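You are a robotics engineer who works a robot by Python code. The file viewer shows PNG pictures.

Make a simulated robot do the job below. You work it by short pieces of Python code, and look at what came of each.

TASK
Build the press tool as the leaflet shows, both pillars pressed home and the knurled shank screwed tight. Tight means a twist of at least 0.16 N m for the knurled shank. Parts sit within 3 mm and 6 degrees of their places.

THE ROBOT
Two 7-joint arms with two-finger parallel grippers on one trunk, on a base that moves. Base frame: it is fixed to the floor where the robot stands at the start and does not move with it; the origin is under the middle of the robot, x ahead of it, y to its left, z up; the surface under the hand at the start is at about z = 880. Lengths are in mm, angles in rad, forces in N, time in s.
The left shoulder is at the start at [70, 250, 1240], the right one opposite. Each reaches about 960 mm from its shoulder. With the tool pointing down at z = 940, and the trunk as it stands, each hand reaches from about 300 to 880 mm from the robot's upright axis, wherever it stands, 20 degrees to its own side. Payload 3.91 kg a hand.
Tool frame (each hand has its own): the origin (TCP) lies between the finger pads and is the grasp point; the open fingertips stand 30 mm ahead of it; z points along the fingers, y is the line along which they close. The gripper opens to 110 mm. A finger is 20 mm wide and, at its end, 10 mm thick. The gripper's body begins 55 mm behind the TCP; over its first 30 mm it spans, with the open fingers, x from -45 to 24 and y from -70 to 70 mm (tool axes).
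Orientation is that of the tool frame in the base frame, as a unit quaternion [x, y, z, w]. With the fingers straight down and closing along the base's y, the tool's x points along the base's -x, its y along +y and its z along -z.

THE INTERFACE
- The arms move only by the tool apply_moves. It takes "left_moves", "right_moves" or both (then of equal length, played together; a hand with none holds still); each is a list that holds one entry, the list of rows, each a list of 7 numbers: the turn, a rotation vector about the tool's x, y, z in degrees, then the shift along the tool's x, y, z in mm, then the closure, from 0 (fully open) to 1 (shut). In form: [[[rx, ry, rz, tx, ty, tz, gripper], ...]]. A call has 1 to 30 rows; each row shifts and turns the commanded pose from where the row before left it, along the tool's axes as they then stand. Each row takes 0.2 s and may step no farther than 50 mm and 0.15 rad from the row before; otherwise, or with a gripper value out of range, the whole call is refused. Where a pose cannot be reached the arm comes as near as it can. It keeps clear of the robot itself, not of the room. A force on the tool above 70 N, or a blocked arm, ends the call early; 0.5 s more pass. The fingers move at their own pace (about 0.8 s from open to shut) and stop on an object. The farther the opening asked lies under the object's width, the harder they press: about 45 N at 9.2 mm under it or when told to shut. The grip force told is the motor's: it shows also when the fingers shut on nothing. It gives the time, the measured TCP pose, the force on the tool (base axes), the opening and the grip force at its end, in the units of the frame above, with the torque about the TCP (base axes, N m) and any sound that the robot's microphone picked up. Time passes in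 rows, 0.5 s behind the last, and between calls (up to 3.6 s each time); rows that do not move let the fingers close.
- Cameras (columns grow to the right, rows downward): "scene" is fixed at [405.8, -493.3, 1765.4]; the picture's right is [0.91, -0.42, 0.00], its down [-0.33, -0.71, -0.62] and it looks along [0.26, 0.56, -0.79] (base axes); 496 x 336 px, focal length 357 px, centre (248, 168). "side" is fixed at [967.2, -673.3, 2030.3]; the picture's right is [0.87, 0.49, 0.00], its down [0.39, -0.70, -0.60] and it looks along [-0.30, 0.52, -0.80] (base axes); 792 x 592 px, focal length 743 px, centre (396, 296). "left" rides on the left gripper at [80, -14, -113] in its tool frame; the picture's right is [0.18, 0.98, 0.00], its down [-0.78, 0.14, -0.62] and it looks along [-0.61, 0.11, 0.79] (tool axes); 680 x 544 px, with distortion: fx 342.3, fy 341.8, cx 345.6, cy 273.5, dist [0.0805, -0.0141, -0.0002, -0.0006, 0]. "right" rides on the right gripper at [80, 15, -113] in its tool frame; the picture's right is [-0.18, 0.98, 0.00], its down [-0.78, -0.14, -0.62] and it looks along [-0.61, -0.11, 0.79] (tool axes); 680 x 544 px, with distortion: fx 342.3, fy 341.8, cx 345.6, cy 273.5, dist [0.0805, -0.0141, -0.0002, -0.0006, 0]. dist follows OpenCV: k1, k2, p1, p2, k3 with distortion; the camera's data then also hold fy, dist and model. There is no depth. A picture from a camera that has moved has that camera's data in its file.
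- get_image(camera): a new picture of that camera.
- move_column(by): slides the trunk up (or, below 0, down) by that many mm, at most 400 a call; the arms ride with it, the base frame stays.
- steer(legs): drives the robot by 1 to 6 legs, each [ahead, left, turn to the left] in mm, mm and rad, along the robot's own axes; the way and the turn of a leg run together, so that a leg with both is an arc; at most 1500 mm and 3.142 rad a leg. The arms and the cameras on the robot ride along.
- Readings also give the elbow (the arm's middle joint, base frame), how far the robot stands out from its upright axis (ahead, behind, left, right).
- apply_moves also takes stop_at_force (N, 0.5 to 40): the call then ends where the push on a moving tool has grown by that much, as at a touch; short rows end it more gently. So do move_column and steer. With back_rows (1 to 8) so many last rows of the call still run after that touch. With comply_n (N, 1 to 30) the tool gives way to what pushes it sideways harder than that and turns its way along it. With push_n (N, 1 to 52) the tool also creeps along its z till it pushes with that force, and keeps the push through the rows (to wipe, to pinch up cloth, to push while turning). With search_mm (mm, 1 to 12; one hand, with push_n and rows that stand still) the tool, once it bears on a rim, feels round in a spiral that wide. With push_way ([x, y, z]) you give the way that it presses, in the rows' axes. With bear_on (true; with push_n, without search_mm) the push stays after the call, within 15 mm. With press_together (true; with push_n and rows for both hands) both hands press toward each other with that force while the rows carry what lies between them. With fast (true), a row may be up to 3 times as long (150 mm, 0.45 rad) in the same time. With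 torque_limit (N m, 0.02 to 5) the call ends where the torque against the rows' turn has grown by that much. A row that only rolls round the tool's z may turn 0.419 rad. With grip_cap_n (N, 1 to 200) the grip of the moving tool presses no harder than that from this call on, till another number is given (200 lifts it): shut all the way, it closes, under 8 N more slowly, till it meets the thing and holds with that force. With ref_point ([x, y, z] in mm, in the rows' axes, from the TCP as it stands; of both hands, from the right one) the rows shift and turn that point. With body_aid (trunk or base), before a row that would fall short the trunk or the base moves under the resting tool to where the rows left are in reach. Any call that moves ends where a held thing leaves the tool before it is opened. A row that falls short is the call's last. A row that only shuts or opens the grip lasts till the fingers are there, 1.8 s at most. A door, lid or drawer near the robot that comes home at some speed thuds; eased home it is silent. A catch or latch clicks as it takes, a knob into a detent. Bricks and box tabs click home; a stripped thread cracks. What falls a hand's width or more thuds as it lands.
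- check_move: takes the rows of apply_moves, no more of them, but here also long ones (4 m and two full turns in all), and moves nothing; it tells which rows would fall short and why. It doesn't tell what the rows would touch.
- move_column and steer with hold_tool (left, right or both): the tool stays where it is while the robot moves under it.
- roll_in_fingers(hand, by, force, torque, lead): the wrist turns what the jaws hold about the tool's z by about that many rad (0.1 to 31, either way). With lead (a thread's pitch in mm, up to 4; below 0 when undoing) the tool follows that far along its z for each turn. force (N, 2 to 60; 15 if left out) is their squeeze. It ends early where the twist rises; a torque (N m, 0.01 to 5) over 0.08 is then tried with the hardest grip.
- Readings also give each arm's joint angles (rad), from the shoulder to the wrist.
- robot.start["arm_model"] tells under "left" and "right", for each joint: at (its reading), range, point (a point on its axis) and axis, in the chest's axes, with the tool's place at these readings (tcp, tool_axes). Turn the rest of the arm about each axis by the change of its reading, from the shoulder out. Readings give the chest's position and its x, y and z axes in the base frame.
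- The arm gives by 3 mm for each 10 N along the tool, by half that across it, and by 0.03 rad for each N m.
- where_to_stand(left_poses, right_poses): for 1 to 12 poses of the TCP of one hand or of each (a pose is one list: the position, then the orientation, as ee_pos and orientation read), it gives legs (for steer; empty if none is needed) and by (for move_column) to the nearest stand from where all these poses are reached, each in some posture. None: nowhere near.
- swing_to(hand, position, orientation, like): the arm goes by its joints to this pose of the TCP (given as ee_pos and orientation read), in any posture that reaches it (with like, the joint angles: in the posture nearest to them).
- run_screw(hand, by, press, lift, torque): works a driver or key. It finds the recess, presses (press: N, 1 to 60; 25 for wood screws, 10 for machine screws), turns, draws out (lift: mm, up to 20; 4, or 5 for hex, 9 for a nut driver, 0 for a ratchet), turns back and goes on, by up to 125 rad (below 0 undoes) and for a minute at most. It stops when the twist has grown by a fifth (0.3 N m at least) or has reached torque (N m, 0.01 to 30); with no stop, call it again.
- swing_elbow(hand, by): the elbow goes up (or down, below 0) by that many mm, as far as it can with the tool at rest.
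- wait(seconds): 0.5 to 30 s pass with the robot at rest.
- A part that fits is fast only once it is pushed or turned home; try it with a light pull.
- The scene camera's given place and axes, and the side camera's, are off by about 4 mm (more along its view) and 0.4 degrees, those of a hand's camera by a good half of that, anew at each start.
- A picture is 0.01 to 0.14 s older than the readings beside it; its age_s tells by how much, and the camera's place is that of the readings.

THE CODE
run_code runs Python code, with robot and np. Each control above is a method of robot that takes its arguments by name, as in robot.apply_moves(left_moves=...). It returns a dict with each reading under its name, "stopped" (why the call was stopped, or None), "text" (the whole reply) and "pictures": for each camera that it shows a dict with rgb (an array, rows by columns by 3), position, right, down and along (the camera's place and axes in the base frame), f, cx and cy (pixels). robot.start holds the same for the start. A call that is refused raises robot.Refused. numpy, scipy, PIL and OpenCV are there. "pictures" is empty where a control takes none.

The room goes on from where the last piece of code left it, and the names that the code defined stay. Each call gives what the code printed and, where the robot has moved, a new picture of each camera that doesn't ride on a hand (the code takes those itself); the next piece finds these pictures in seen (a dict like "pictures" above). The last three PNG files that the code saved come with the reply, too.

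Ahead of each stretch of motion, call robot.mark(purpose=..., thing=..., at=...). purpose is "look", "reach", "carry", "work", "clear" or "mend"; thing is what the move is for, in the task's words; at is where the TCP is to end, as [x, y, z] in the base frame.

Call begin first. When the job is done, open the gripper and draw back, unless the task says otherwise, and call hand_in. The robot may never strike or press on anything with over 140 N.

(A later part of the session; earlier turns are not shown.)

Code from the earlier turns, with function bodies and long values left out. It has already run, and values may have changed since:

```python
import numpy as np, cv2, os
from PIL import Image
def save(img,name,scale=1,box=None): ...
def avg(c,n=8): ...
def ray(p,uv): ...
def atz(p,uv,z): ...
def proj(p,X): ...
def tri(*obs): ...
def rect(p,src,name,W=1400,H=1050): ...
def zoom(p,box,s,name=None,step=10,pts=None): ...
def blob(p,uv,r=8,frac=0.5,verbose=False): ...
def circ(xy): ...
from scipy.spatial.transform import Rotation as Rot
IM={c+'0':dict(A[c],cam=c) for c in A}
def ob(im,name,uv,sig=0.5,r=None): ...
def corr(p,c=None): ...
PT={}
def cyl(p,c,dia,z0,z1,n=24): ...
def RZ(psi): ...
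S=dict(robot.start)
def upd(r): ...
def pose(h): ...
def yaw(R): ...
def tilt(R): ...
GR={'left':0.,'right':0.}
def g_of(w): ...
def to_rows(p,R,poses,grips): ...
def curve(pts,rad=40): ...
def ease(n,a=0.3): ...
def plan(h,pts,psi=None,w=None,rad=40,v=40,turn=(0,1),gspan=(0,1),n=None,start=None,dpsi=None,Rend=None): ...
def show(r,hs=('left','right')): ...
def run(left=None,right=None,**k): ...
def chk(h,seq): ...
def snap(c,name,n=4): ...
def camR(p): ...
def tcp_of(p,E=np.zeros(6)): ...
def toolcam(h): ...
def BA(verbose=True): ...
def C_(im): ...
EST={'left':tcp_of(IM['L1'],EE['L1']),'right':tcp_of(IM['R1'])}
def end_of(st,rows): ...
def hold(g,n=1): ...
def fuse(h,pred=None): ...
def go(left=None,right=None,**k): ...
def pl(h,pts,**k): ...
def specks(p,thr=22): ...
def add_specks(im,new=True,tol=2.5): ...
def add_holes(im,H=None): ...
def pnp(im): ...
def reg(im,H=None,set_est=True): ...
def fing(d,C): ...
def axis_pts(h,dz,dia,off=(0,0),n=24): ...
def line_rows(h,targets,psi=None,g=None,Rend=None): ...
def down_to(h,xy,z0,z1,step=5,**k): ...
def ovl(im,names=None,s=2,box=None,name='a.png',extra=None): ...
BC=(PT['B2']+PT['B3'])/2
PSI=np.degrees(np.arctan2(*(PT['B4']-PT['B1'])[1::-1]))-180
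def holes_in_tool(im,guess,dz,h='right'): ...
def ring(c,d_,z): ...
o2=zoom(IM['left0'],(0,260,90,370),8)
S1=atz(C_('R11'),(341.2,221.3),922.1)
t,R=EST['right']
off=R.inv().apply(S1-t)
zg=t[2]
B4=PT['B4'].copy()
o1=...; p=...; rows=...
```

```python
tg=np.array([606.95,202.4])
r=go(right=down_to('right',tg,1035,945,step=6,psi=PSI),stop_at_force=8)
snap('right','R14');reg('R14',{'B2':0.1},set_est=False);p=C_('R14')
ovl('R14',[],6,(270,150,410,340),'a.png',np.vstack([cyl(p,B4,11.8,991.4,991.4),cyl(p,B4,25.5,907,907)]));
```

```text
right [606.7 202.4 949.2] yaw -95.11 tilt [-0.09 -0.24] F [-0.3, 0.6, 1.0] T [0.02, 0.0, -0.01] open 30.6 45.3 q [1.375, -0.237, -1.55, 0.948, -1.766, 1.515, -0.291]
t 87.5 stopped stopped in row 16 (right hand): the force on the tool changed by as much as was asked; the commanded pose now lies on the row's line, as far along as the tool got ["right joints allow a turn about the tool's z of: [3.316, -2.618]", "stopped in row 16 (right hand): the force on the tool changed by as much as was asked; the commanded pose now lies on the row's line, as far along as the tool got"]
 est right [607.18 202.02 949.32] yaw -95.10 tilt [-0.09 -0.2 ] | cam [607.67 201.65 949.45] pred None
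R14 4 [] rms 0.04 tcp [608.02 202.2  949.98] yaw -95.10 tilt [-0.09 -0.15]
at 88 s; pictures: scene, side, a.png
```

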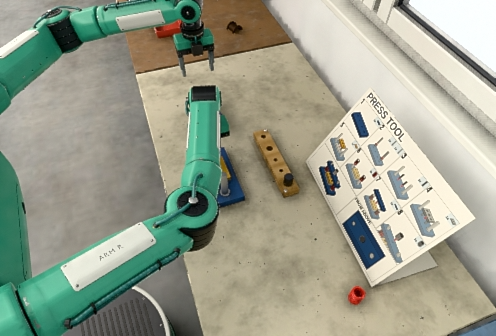

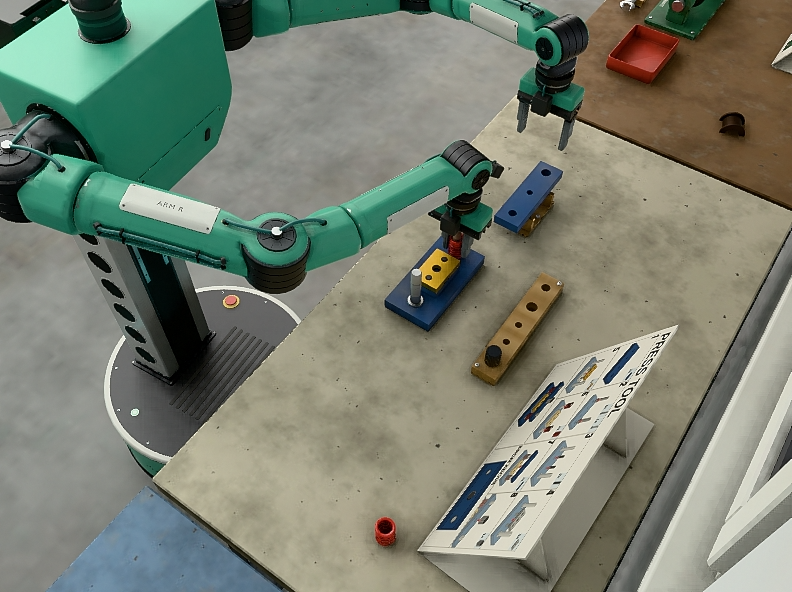

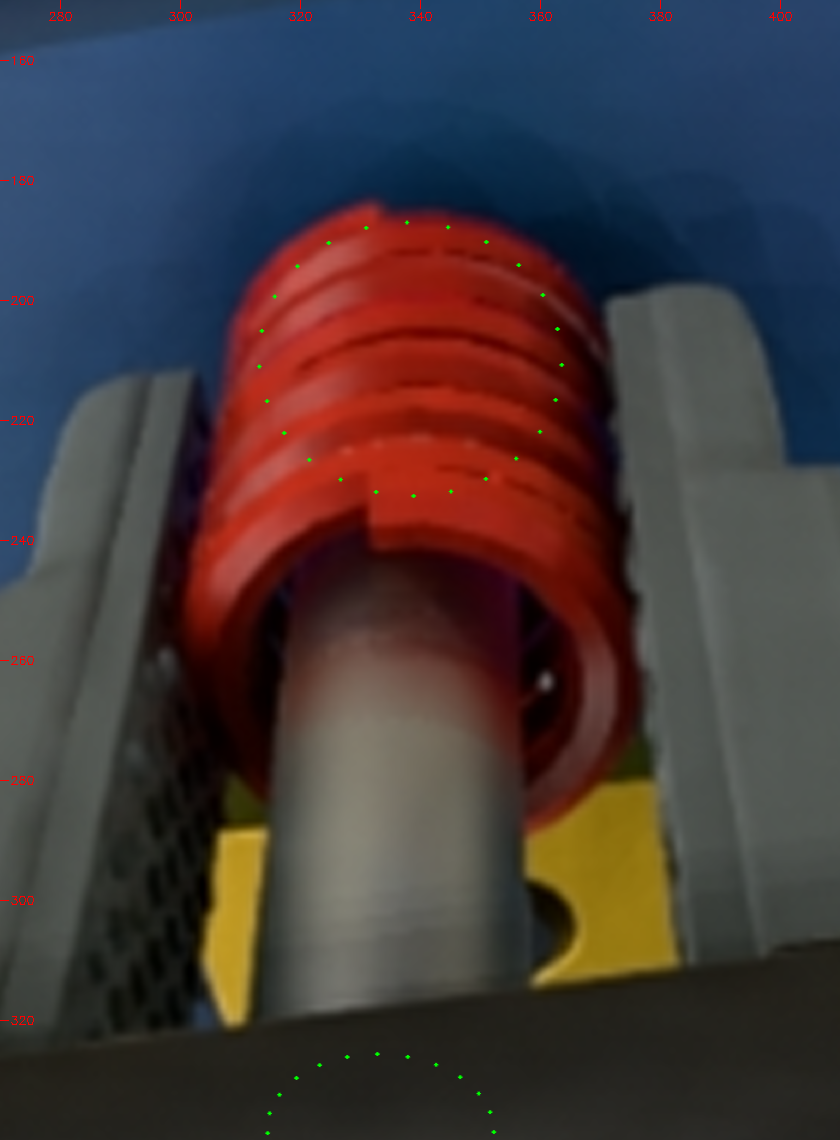

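```python
print(tri((C_('side0'),(384.8,526.2)),(C_('scene0'),(358.2,292.3))),tri((C_('side0'),(417.3,550.3)),(C_('scene0'),(371.5,286.5))))
S2=atz(C_('side0'),(384.8,526.2),922.1);print(S2)
robot.mark(purpose='clear',thing='first spring',at=[607.5,202.3,1040])
r=go(right=hold(g_of(46)))
t=EST['right'][0]
rows=pl('right',[(t[0],t[1],1070),(S2[0]-10,S2[1],1065),(S2[0],S2[1],1000),(S2[0],S2[1],960)],psi=-15,w=50,rad=[38,70,15],v=44,turn=(.25,.9))
c=robot.check_move(right_moves=[rows])['text'];print(len(rows),c)
if c.startswith('every'):
    robot.mark(purpose='reach',thing='second spring',at=[S2[0],S2[1],921])
    r=go(right=rows)
    snap('right','R15');p=C_('R15');ovl('R15',name='b.png')
    ovl('R15',[],7,(280,130,410,280),'a.png',np.vstack([cyl(p,S2,31,879.7,S2[2]),cyl(p,S2,21,S2[2],S2[2])]));
```

```text
(array([ 762.53, -342.46,  924.25]), [array([-0.31,  0.4 ]), array([-0.11, -0.33])]) (array([ 817.28, -338.22,  885.47]), [array([-0.14,  0.19]), array([-0.05, -0.14])])
[ 762.24 -341.05  922.1 ]
right [606.2 202.  948.8] yaw -95.11 tilt [-0.09 -0.24] F [0.1, -0.6, 0.4] T [0.0, 0.0, -0.01] open 45.5 0.1 q [1.375, -0.237, -1.55, 0.949, -1.766, 1.515, -0.29]
t 88.1 stopped None ['left_mean force: [-0.15, 0.08, -0.24]', 'right_mean force: [0.27, -0.19, 0.35]', "right joints allow a turn about the tool's z of: [3.316, -2.618]"]
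 est right [606.85 201.78 949.09] yaw -95.11 tilt [-0.11 -0.22] | cam [607.17 201.33 949.15] pred [607.18 202.02 949.32]
23 every row is in reach
right [ 761.7 -344.1  958.2] yaw -15.06 tilt [-0.07  0.36] F [0.6, -0.6, 0.0] T [0.01, -0.03, 0.03] open 49.0 0.1 q [1.4, 0.606, -1.48, 0.981, -1.677, 1.48, -2.505]
t 93.6 stopped None ["right joints allow a turn about the tool's z of: [5.585, -0.349]"]
 est right [ 761.89 -342.45  959.17] yaw -15.06 tilt [-0.07  0.29] | cam [ 761.75 -342.21  959.3 ] pred [ 762.24 -341.05  960.  ]
at 94 s; pictures: scene, side, b.png, a.png
```

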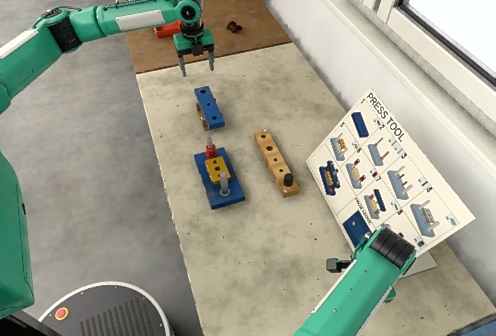

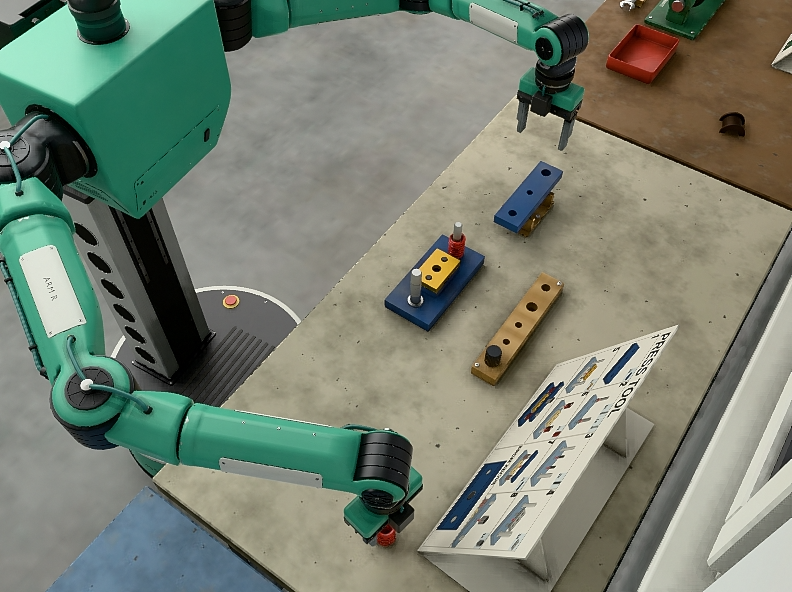

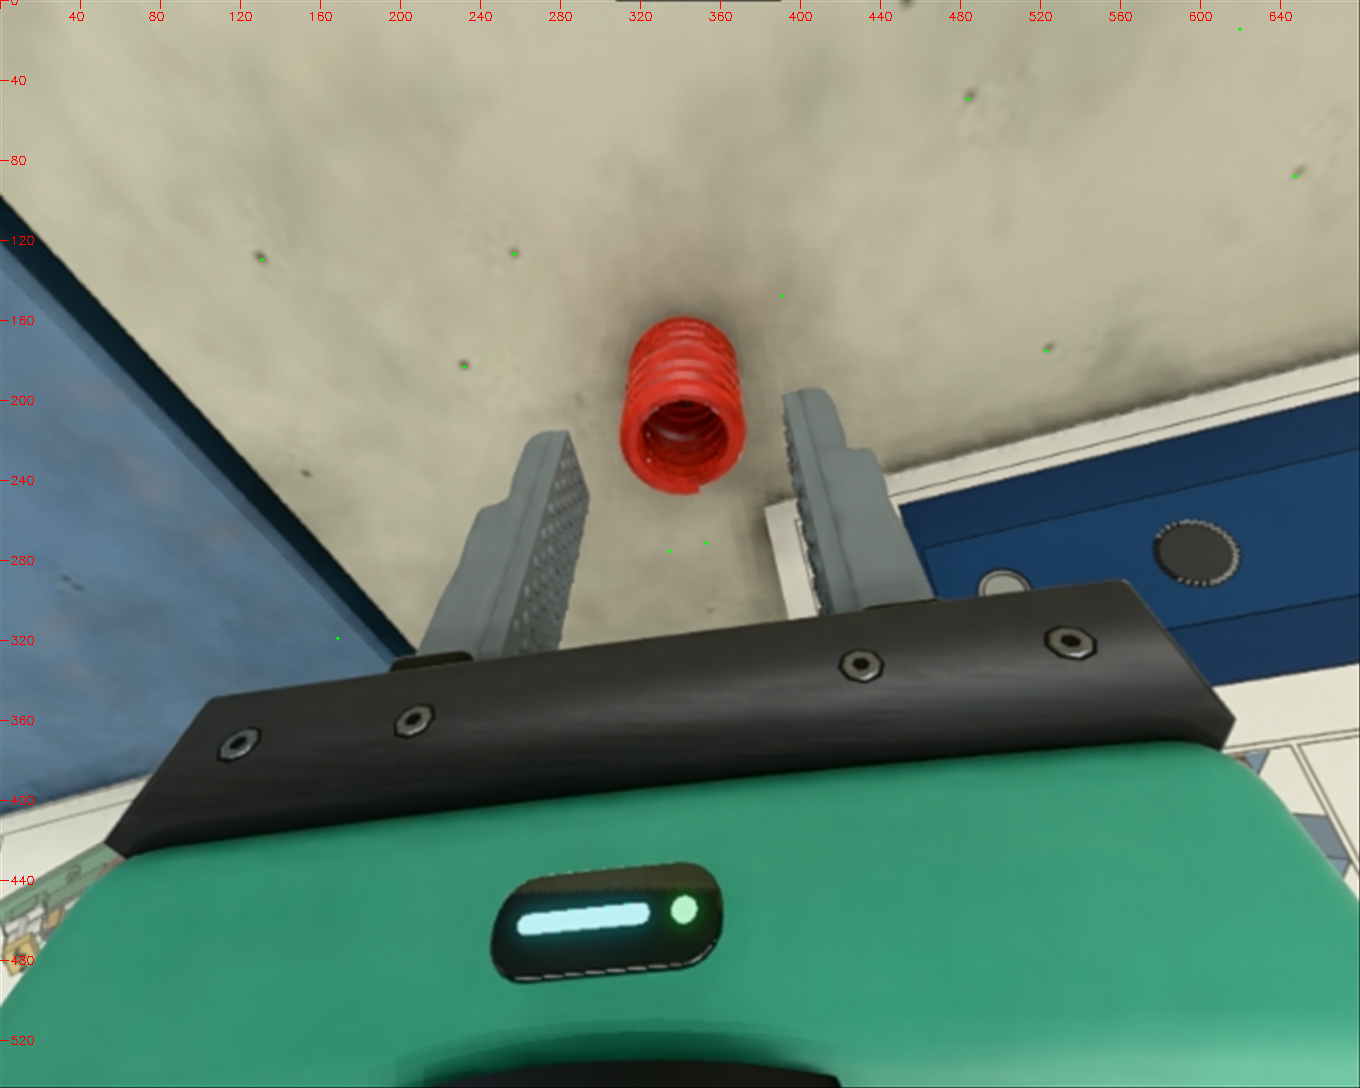

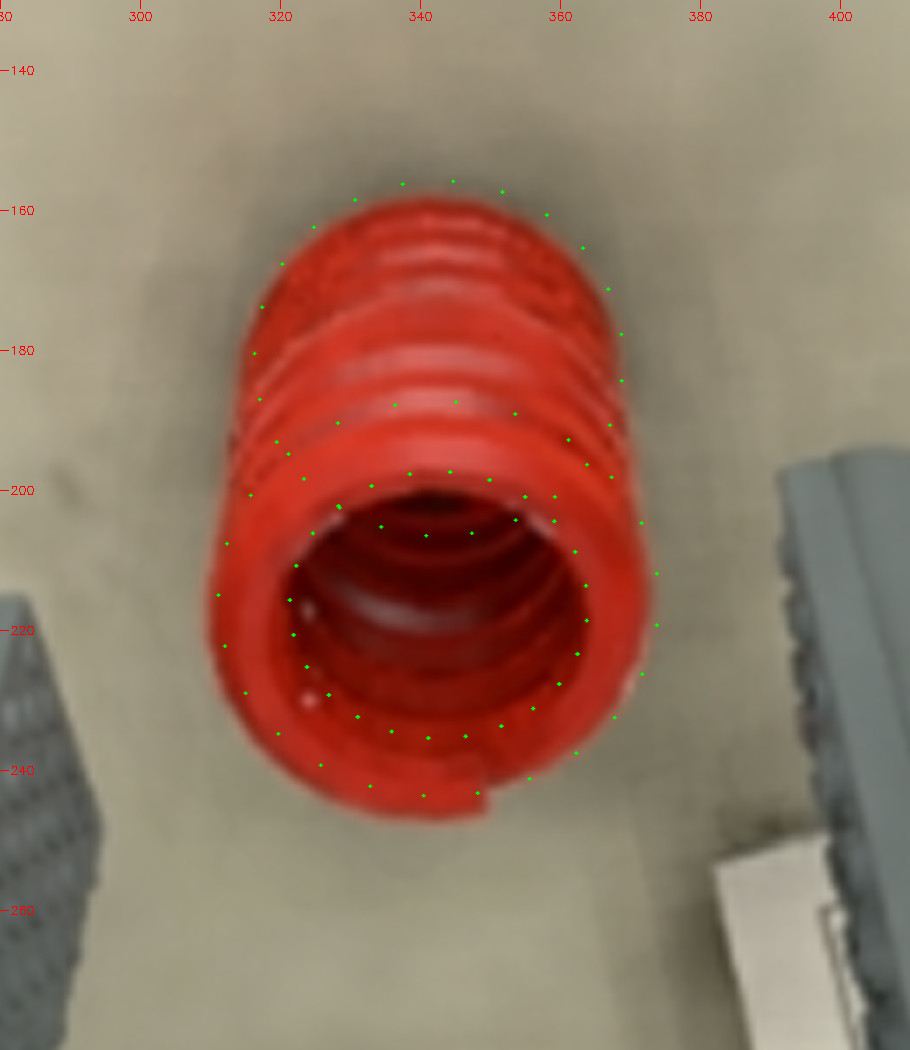

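```python
reg('R15',{'B2':0.1})
S2=atz(C_('R15'),(341.2,219.3),922.8);print(S2)
r=go(right=pl('right',[(S2[0],S2[1],921.3)],psi=-15,w=42,v=18)+hold(1))
snap('right','R16');reg('R16',{'B2':0.1});t,R=EST['right'];off=R.inv().apply(S2-t);print('spring in tool',off);zg=t[2]
B1=PT['B1'].copy()
if 26<S['right_opening']<35:
    robot.mark(purpose='carry',thing='second spring',at=[B1[0],B1[1],950])
    tg=B1[:2]-RZ(PSI).apply([off[0],0,0])[:2]
    rows=pl('right',[(t[0],t[1],990),(680,-150,1066),(tg[0],tg[1],1066),(tg[0],tg[1],1040)],psi=PSI,rad=[50,80,22],v=40,turn=(.15,.85))
    c=robot.check_move(right_moves=[rows])['text'];print(len(rows),c)
    if c.startswith('every'):
        r=go(right=rows)
        snap('right','R17');reg('R17',{'B2':0.1});p=C_('R17');ovl('R17',name='b.png')
        o1=ovl('R17',[],6,(280,110,410,330),None,np.vstack([cyl(p,B1,15.5,991.4,991.4),cyl(p,B1,29.5,908,908),proj(p,axis_pts('right',zg-922.8,31,(off[0],0))),proj(p,axis_pts('right',zg-881.5,30,(off[0],0)))]))
        Image.fromarray(np.hstack([o1,zoom(IM['R16'],(280,110,410,330),6)])).save('a.png')
```

```text
R15 6 [] rms 0.33 tcp [ 762.29 -342.7   958.95] yaw -15.16 tilt [-0.12  0.53]
[ 763.05 -342.45  922.8 ]
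right [ 763.2 -343.4  921.6] yaw -14.95 tilt [-0.14 -0.21] F [-0.1, -0.3, -0.4] T [0.02, 0.03, -0.06] open 31.2 44.9 q [1.356, 0.581, -1.494, 0.939, -1.696, 1.429, -2.52]
t 95.5 stopped None ["right joints allow a turn about the tool's z of: [5.585, -0.349]"]
 est right [ 763.06 -342.68  921.99] yaw -15.01 tilt [-0.05 -0.12] | cam [ 762.93 -342.19  923.08] pred [ 763.05 -342.45  921.3 ]
R16 5 [] rms 0.36 tcp [ 763.31 -342.8   922.38] yaw -15.07 tilt [-0.   -0.16]
spring in tool [ 0.34  0.27 -0.42]
18 every row is in reach
right [ 589.4   61.7 1035.4] yaw -95.27 tilt [ 0.15 -0.33] F [0.2, 1.6, -1.4] T [-0.01, 0.0, 0.03] open 31.2 44.4 q [1.463, 0.145, -1.457, 1.456, -1.698, 1.656, -0.18]
t 100.1 stopped None ["right joints allow a turn about the tool's z of: [3.316, -2.793]"]
 est right [ 590.25   63.06 1036.11] yaw -95.28 tilt [ 0.15 -0.34] | cam [ 591.11   64.42 1036.83] pred [ 593.26   62.78 1040.  ]
R17 12 [] rms 0.18 tcp [ 591.77   64.2  1036.98] yaw -95.25 tilt [ 0.16 -0.36]
at 100 s; pictures: scene, side, b.png, a.png
```

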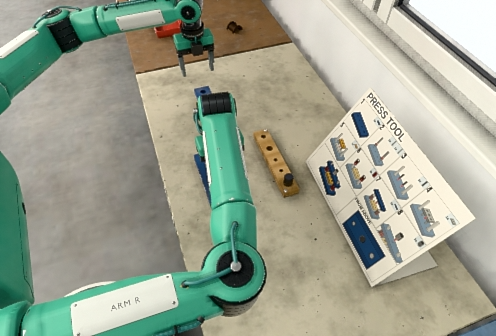

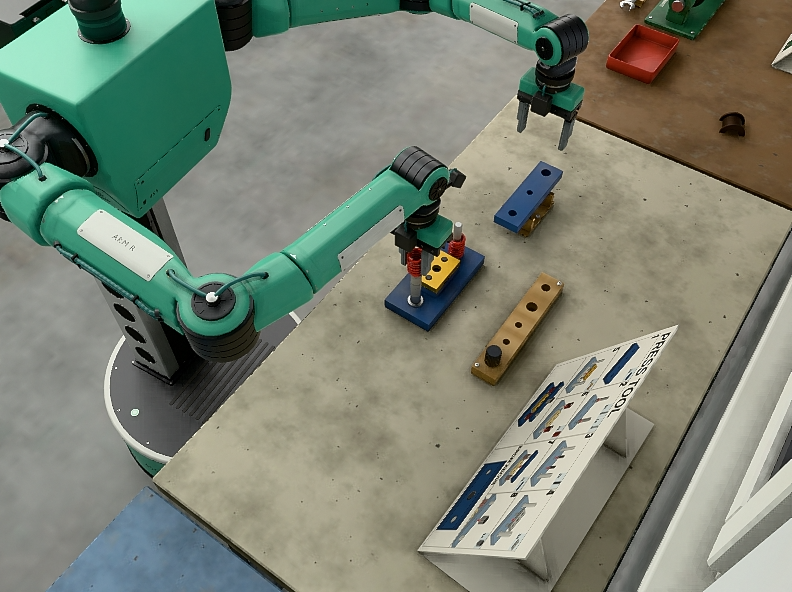

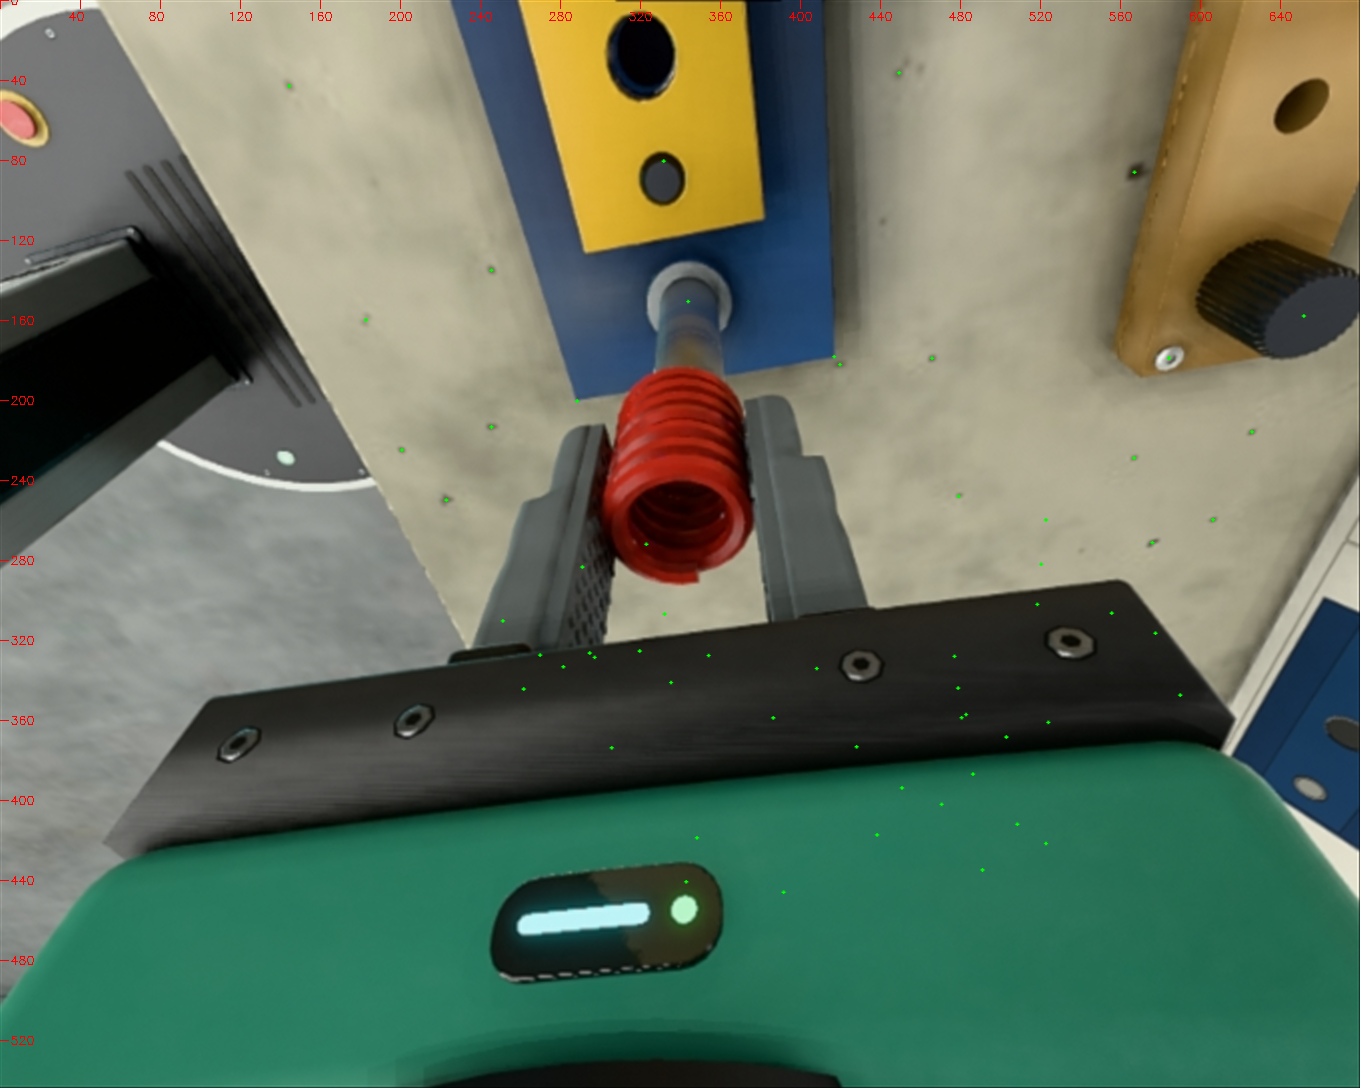

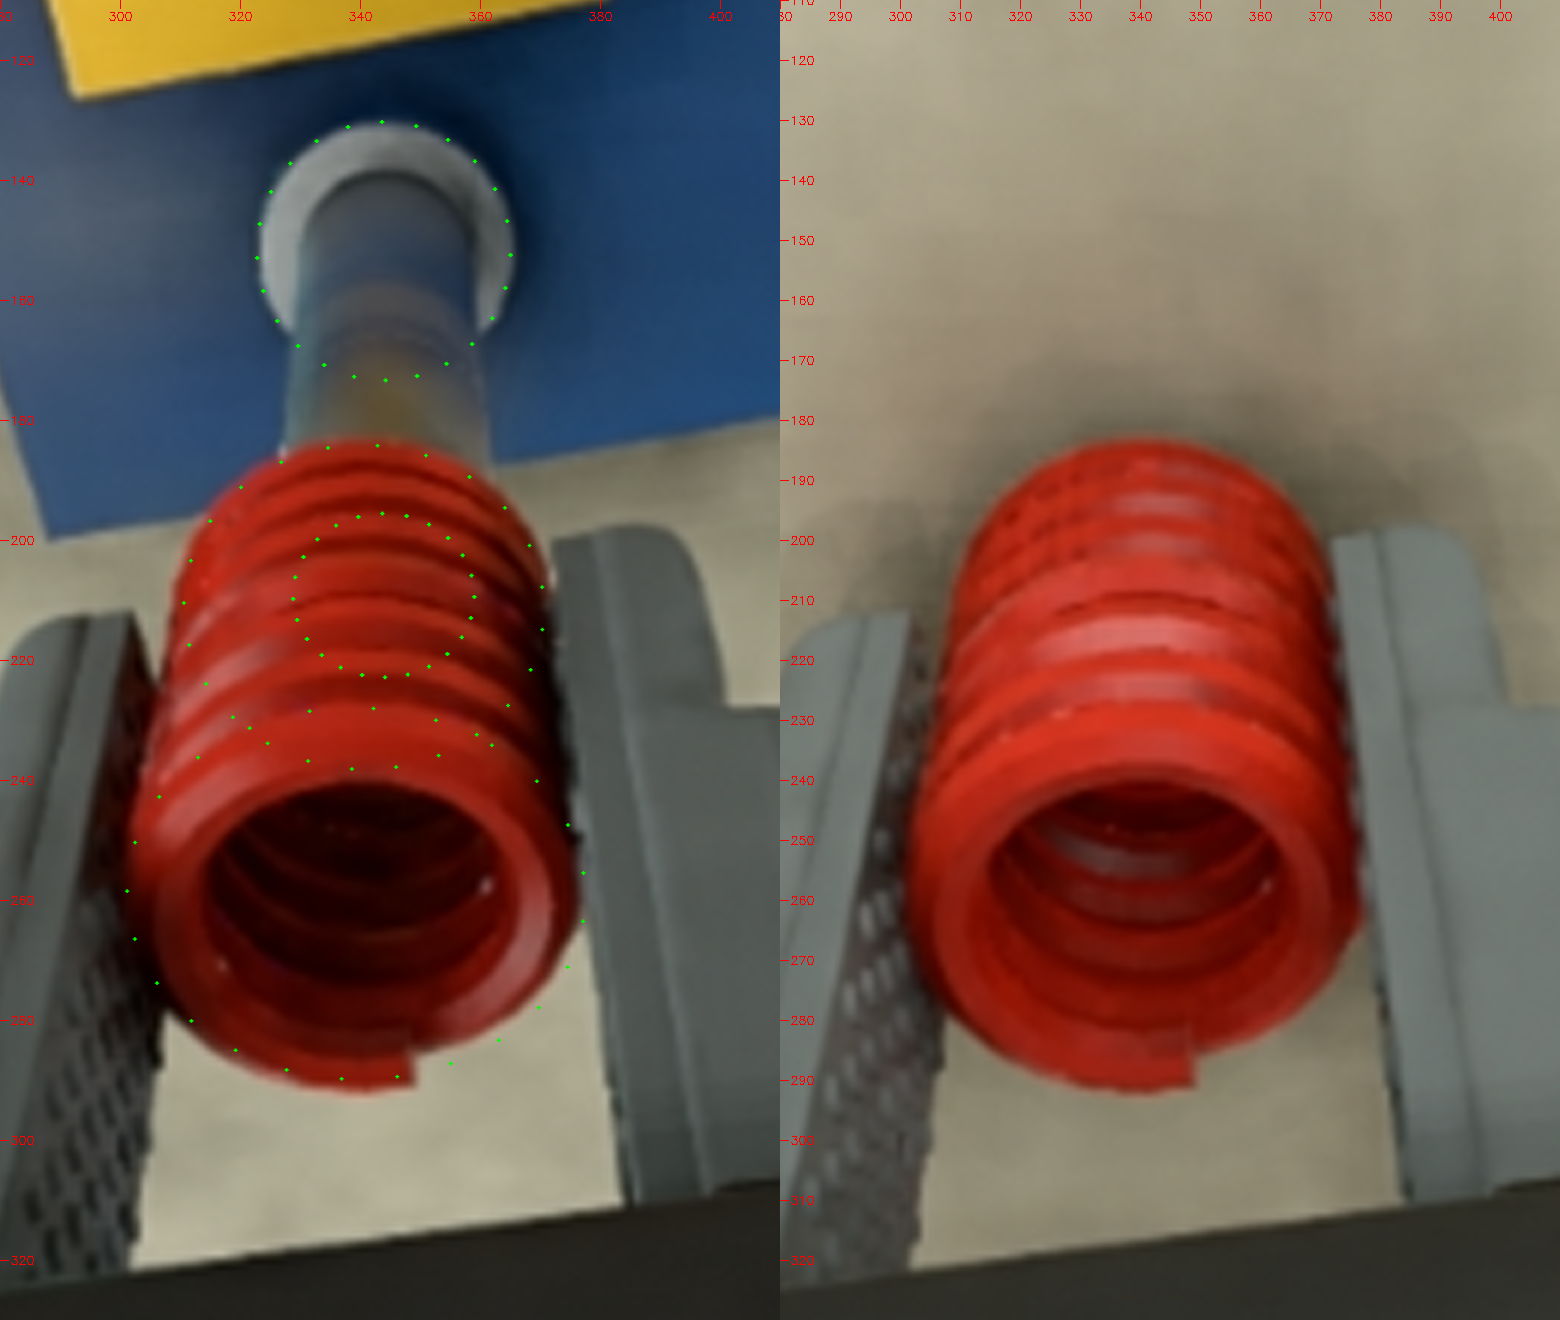

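```python
tg=np.array([593.45,62.7])
r=go(right=down_to('right',tg,1036.5,946,step=6,psi=PSI),stop_at_force=8)
snap('right','R18');reg('R18',{'B2':0.1},set_est=False);p=C_('R18')
ovl('R18',[],4,(230,0,450,340),'a.png',np.vstack([cyl(p,B1,15.5,991.4,991.4),cyl(p,B1,29.5,908,908)]));
```

```text
right [592.7  61.9 951. ] yaw -95.68 tilt [0.01 0.16] F [0.7, 2.1, 0.3] T [-0.04, 0.02, -0.01] open 31.2 44.7 q [1.356, 0.148, -1.531, 1.419, -1.784, 1.539, -0.202]
t 104.7 stopped stopped in row 17 (right hand): the force on the tool changed by as much as was asked; the commanded pose now lies on the row's line, as far along as the tool got ["right joints allow a turn about the tool's z of: [3.491, -2.793]", "stopped in row 17 (right hand): the force on the tool changed by as much as was asked; the commanded pose now lies on the row's line, as far along as the tool got"]
 est right [592.72  62.59 951.54] yaw -95.70 tilt [-0.01  0.2 ] | cam [592.74  63.28 952.07] pred None
R18 9 [] rms 0.19 tcp [593.8   62.49 951.72] yaw -95.68 tilt [-0.07  0.26]
at 105 s; pictures: scene, side, a.png
```

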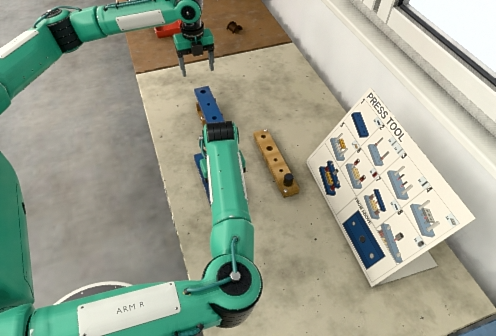

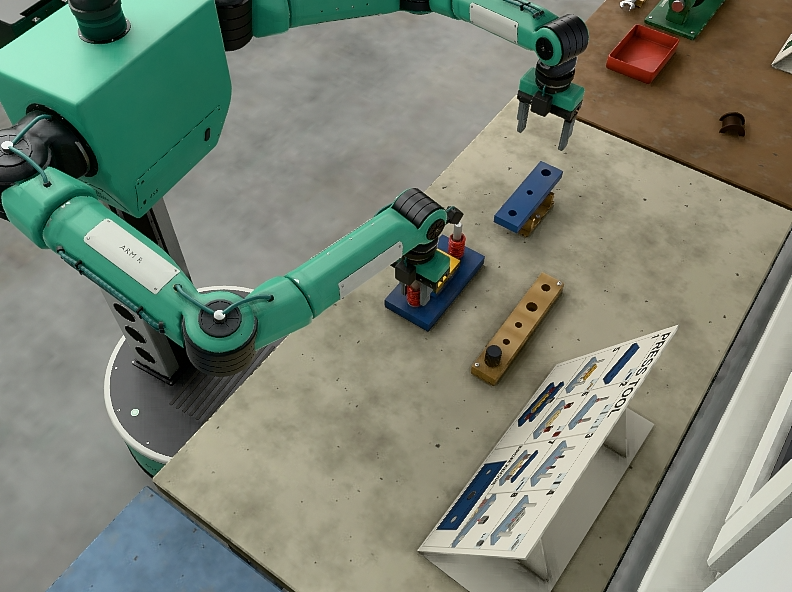

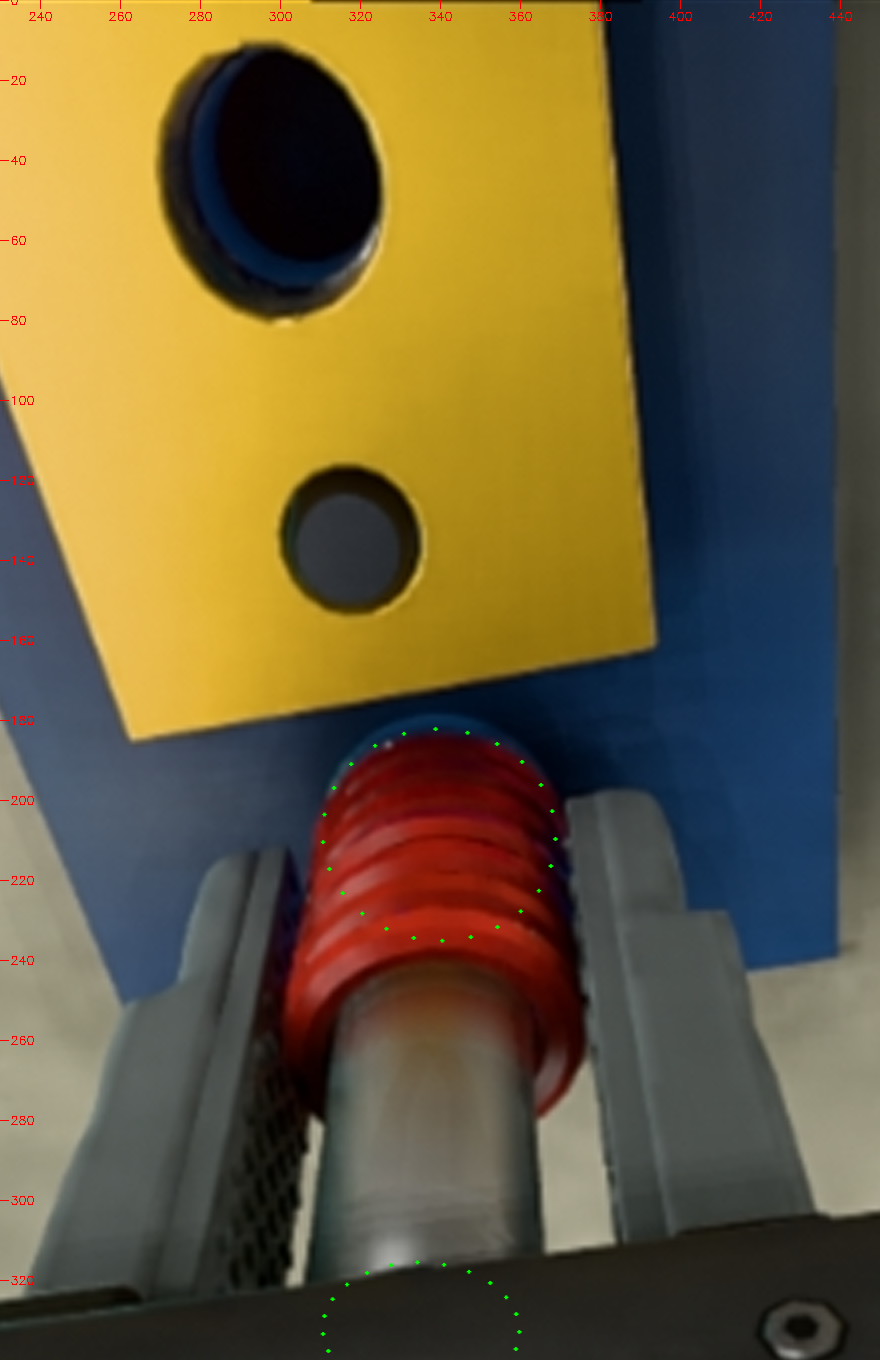

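```python
robot.mark(purpose='clear',thing='second spring',at=[730,-150,1060])
r=go(right=hold(g_of(46)))
fuse('left');snap('left','L22');reg('L22',{'Tc':12,'T4':16.5})
pc=C_('L22');print('top plate now',atz(pc,blob(IM['L22'],proj(pc,PT['Tc']),12)[0],PT['Tc'][2]),PT['Tc'])
T=PT['Tc'].copy();psiT=np.degrees(np.arctan2(*(PT['T1']-PT['T4'])[1::-1]))-180;print(psiT)
assert np.linalg.norm(atz(pc,blob(IM['L22'],proj(pc,PT['Tc']),12)[0],T[2])-T)<1.5
t=EST['right'][0]
rp=[(t[0],t[1],1065),(730,-150,1060)];lp=[(T[0],T[1],1020),(T[0],T[1],944)]
b=pl('right',rp,psi=PSI,w=46,rad=38,v=38);n=len(b)
a=pl('left',lp,psi=psiT,w=74,rad=40,n=n)
c=robot.check_move(left_moves=[a],right_moves=[b])['text'];print(n,c)
robot.mark(purpose='reach',thing='top plate',at=[T[0],T[1],944])
r=go(left=a,right=b)
snap('left','L23');reg('L23',{'Tc':12});ovl('L23');
```

```text
right [592.   62.2 950.1] yaw -95.68 tilt [0.01 0.16] F [0.5, 0.7, 0.1] T [0.03, -0.02, 0.0] open 45.8 0.1 q [1.356, 0.147, -1.531, 1.421, -1.784, 1.541, -0.199]
t 106.1 stopped None ['left_mean force: [0.24, 0.2, -0.19]', 'right_mean force: [-0.22, 0.57, 0.01]', "right joints allow a turn about the tool's z of: [3.491, -2.793]"]
 est right [591.95  62.42 951.11] yaw -95.70 tilt [-0.01  0.2 ] | cam [591.12  62.47 951.69] pred [592.72  62.59 951.54]
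 est left [ 665.67  438.72 1076.36] yaw -95.76 tilt [ 0.32 -0.16] | cam [ 665.34  439.43 1076.13] pred None
L22 18 ['Tc'] rms 0.15 tcp [ 665.71  439.15 1075.9 ] yaw -95.76 tilt [ 0.33 -0.14]
top plate now [675.89 397.   939.34] [675.85 397.04 939.34]
-95.54285876855283
13 every row is in reach
left [674.7 395.7 943.9] yaw -95.59 tilt [-0.01 -0.16] F [-0.3, 1.1, 0.8] T [0.01, 0.03, 0.02] open 73.9 0.0 q [1.229, 0.864, -1.295, 1.351, 1.353, -1.532, -1.21]
right [ 730.5 -152.4 1059.3] yaw -95.68 tilt [-0.15  0.17] F [-0.7, 0.1, -0.6] T [-0.02, -0.01, -0.01] open 45.8 0.1 q [1.51, 0.414, -1.428, 1.18, -1.665, 1.653, -0.712]
t 109.1 stopped None ["left joints allow a turn about the tool's z of: [1.745, -4.189]", "right joints allow a turn about the tool's z of: [3.665, -2.269]"]
 est left [675.49 396.42 944.04] yaw -95.65 tilt [-0.06 -0.06] | cam [675.92 396.53 944.23] pred [675.85 397.04 944.  ]
 est right [ 730.49 -151.18 1060.12] yaw -95.61 tilt [-0.11  0.16] | cam [ 730.97 -151.14 1061.06] pred [ 730. -150. 1060.]
L23 7 [] rms 0.43 tcp [675.85 396.78 944.25] yaw -95.77 tilt [-0.12 -0.02]
at 109 s; pictures: scene, side, a.png
```

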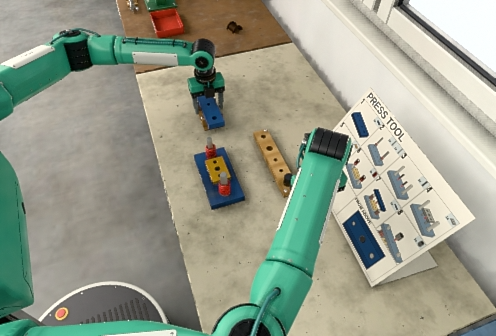

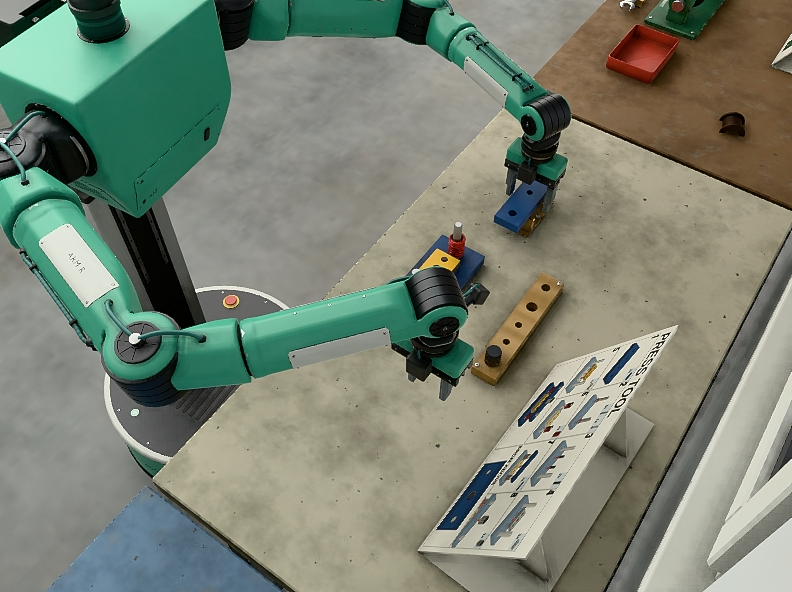

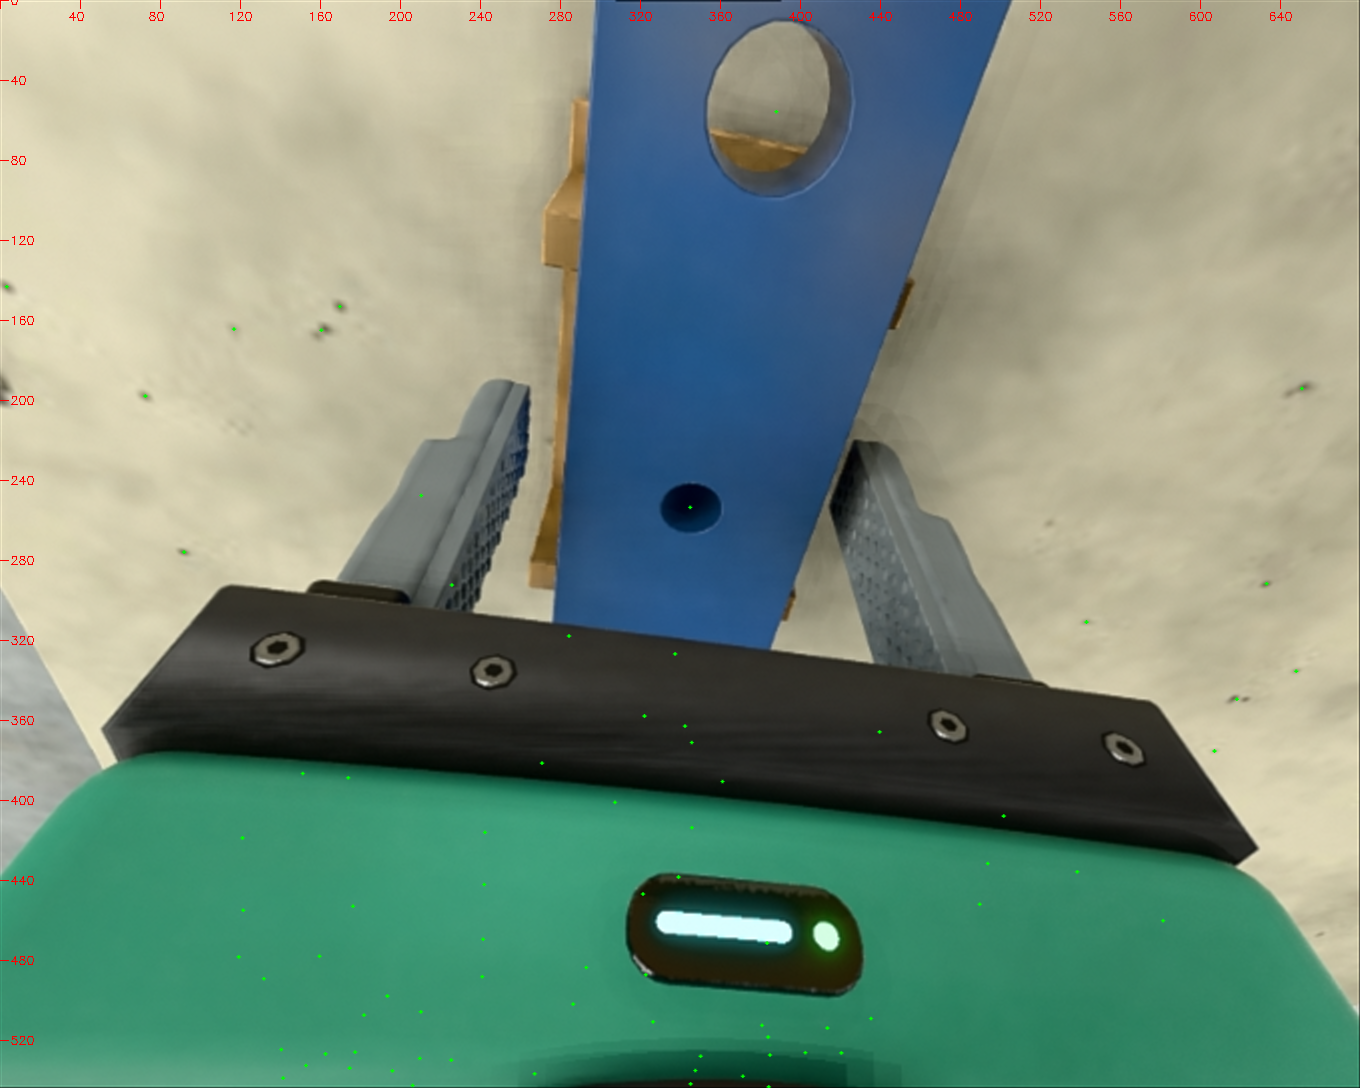

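```python
r=go(left=hold(1))
snap('left','L24');reg('L24',{'Tc':12});zg=EST['left'][0][2]
tc=toolcam('left');dzT=zg-939.33
rim=atz(tc,[(353,58),(426,48),(390.5,9.7),(387,98.5)],dzT);print(circ(rim))
a=np.linspace(0,2*np.pi,24,endpoint=False)
cT=circ(rim)[0]
zoom(IM['L24'],(320,0,460,120),7,'b.png',pts=np.vstack([ring(cT,21,dzT),ring(cT,21,dzT+18)]))
def carry_turn(h,pts,dpsi,n,rad,i0,i1):
    p,R=EST[h];C,L=curve([p]+list(pts),rad);s=ease(n,.2)
    P_=np.array([np.interp(s*L[-1],L,C[:,k]) for k in range(3)]).T
    k=np.r_[np.zeros(i0),ease(i1-i0,.13),np.ones(n-i1)]
    Re=RZ(yaw(R)+dpsi);res=(Re*(Rot.from_euler('z',dpsi,degrees=True)*R).inv()).as_rotvec()
    return to_rows(p,R,[(q,Rot.from_rotvec(res*u)*Rot.from_euler('z',dpsi*u,degrees=True)*R) for q,u in zip(P_,k)],[GR[h]]*n)
t,R=EST['left']
rows=carry_turn('left',[(t[0],t[1],1078),(BC[0],BC[1],1078),(BC[0],BC[1],1024)],(PSI+180)-yaw(R),30,[70,40],4,29)
ra=np.array(rows);print(np.abs(ra[:,:3]).max(),np.linalg.norm(ra[:,3:6],axis=1).max(),ra[:4,5].sum())
print(robot.check_move(left_moves=[rows])['text'])
```

```text
left [674.9 395.6 944. ] yaw -95.59 tilt [-0.01 -0.16] F [1.5, 1.5, 0.7] T [0.23, 0.18, 0.04] open 53.9 45.2 q [1.229, 0.864, -1.293, 1.349, 1.353, -1.532, -1.211]
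t 110.5 stopped None ['left_mean force: [0.95, -0.32, 0.88]', 'right_mean force: [0.18, 0.12, -0.02]', "left joints allow a turn about the tool's z of: [1.745, -4.189]"]
 est left [675.62 396.28 944.17] yaw -95.71 tilt [-0.11 -0.08] | cam [676.11 396.47 944.27] pred [675.85 396.78 944.25]
L24 11 [] rms 0.38 tcp [676.09 396.74 944.42] yaw -95.72 tilt [-0.15 -0.05]
(array([70.1,  0.2]), np.float64(20.9362631706172))
8.012007517461779 16.578656466099858 -30.06252030952899
every row is in reach
at 111 s; pictures: scene, side, b.png
```

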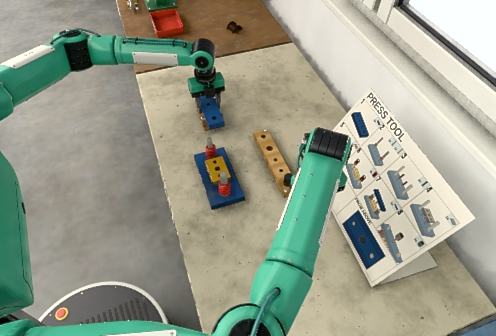

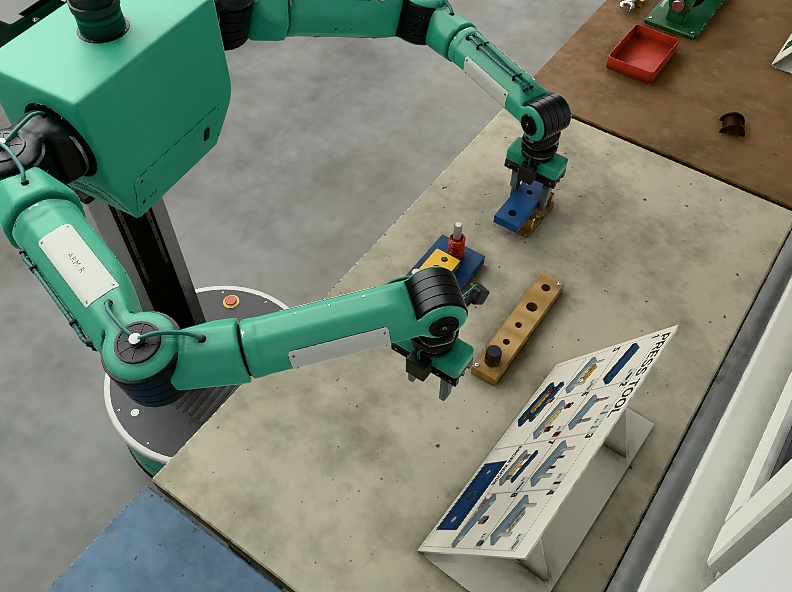

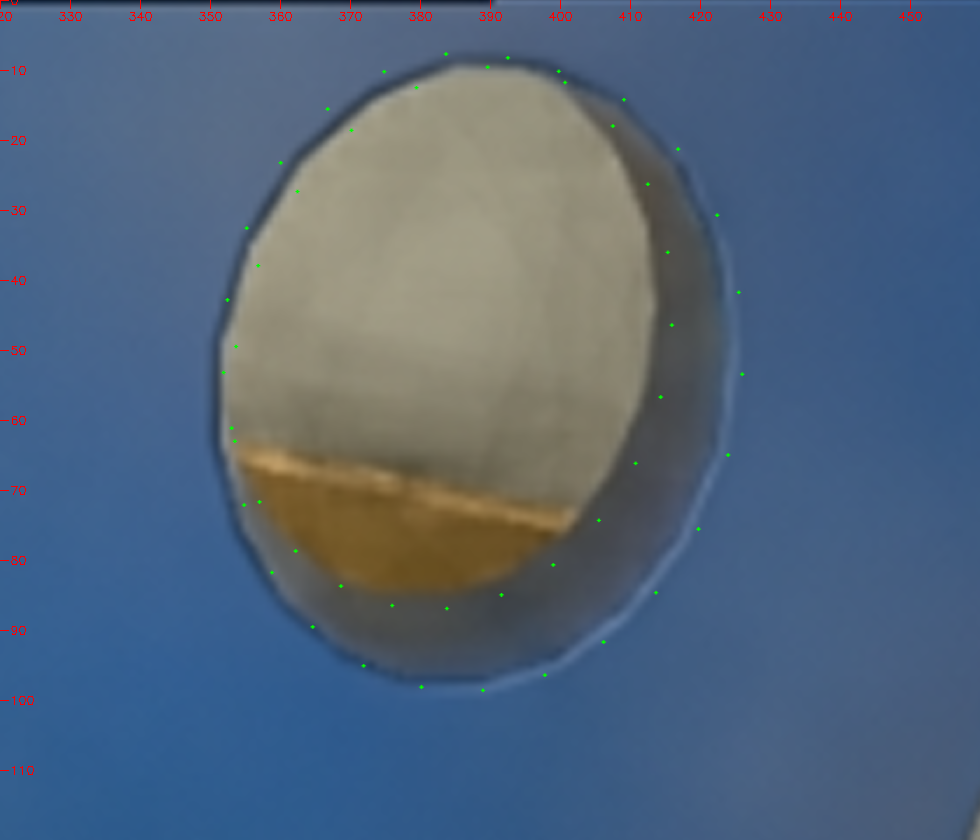

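```python
robot.mark(purpose='carry',thing='top plate',at=[BC[0],BC[1],977])
r=go(left=rows)
snap('left','L25');reg('L25',{'B2':0.1});p=C_('L25');ovl('L25',name='b.png')
o1=ovl('L25',[],6,(320,0,460,130),None,np.vstack([cyl(p,B1,15.5,991.4,991.4),ring(cT,20.6,dzT)]))
o2=zoom(IM['L24'],(320,0,460,130),6);o3=zoom(IM['L25'],(275,200,415,330),6);o4=zoom(IM['L24'],(275,200,415,330),6)
Image.fromarray(np.vstack([np.hstack([o1,o2]),np.hstack([o3,o4])])).save('a.png')
snap('scene','scene2');zoom(IM['scene2'],(170,90,290,220),7,'c.png');
```

```text
left [ 600.8  130.5 1022.7] yaw 84.73 tilt [-0.17 -0.15] F [-0.3, -0.9, -5.7] T [-0.01, 0.0, -0.03] open 53.9 45.7 q [1.333, 0.565, -1.318, 1.703, 1.384, -1.716, 2.576]
t 116.8 stopped None ["left joints allow a turn about the tool's z of: [5.585, -0.349]"]
 est left [ 601.5   130.62 1022.49] yaw 84.64 tilt [-0.15 -0.16] | cam [ 602.21  130.75 1022.29] pred [ 600.15  132.99 1024.  ]
L25 7 [] rms 0.23 tcp [ 600.7   131.61 1022.99] yaw 84.60 tilt [-0.12 -0.08]
at 117 s; pictures: scene, side, b.png, a.png, c.png
```

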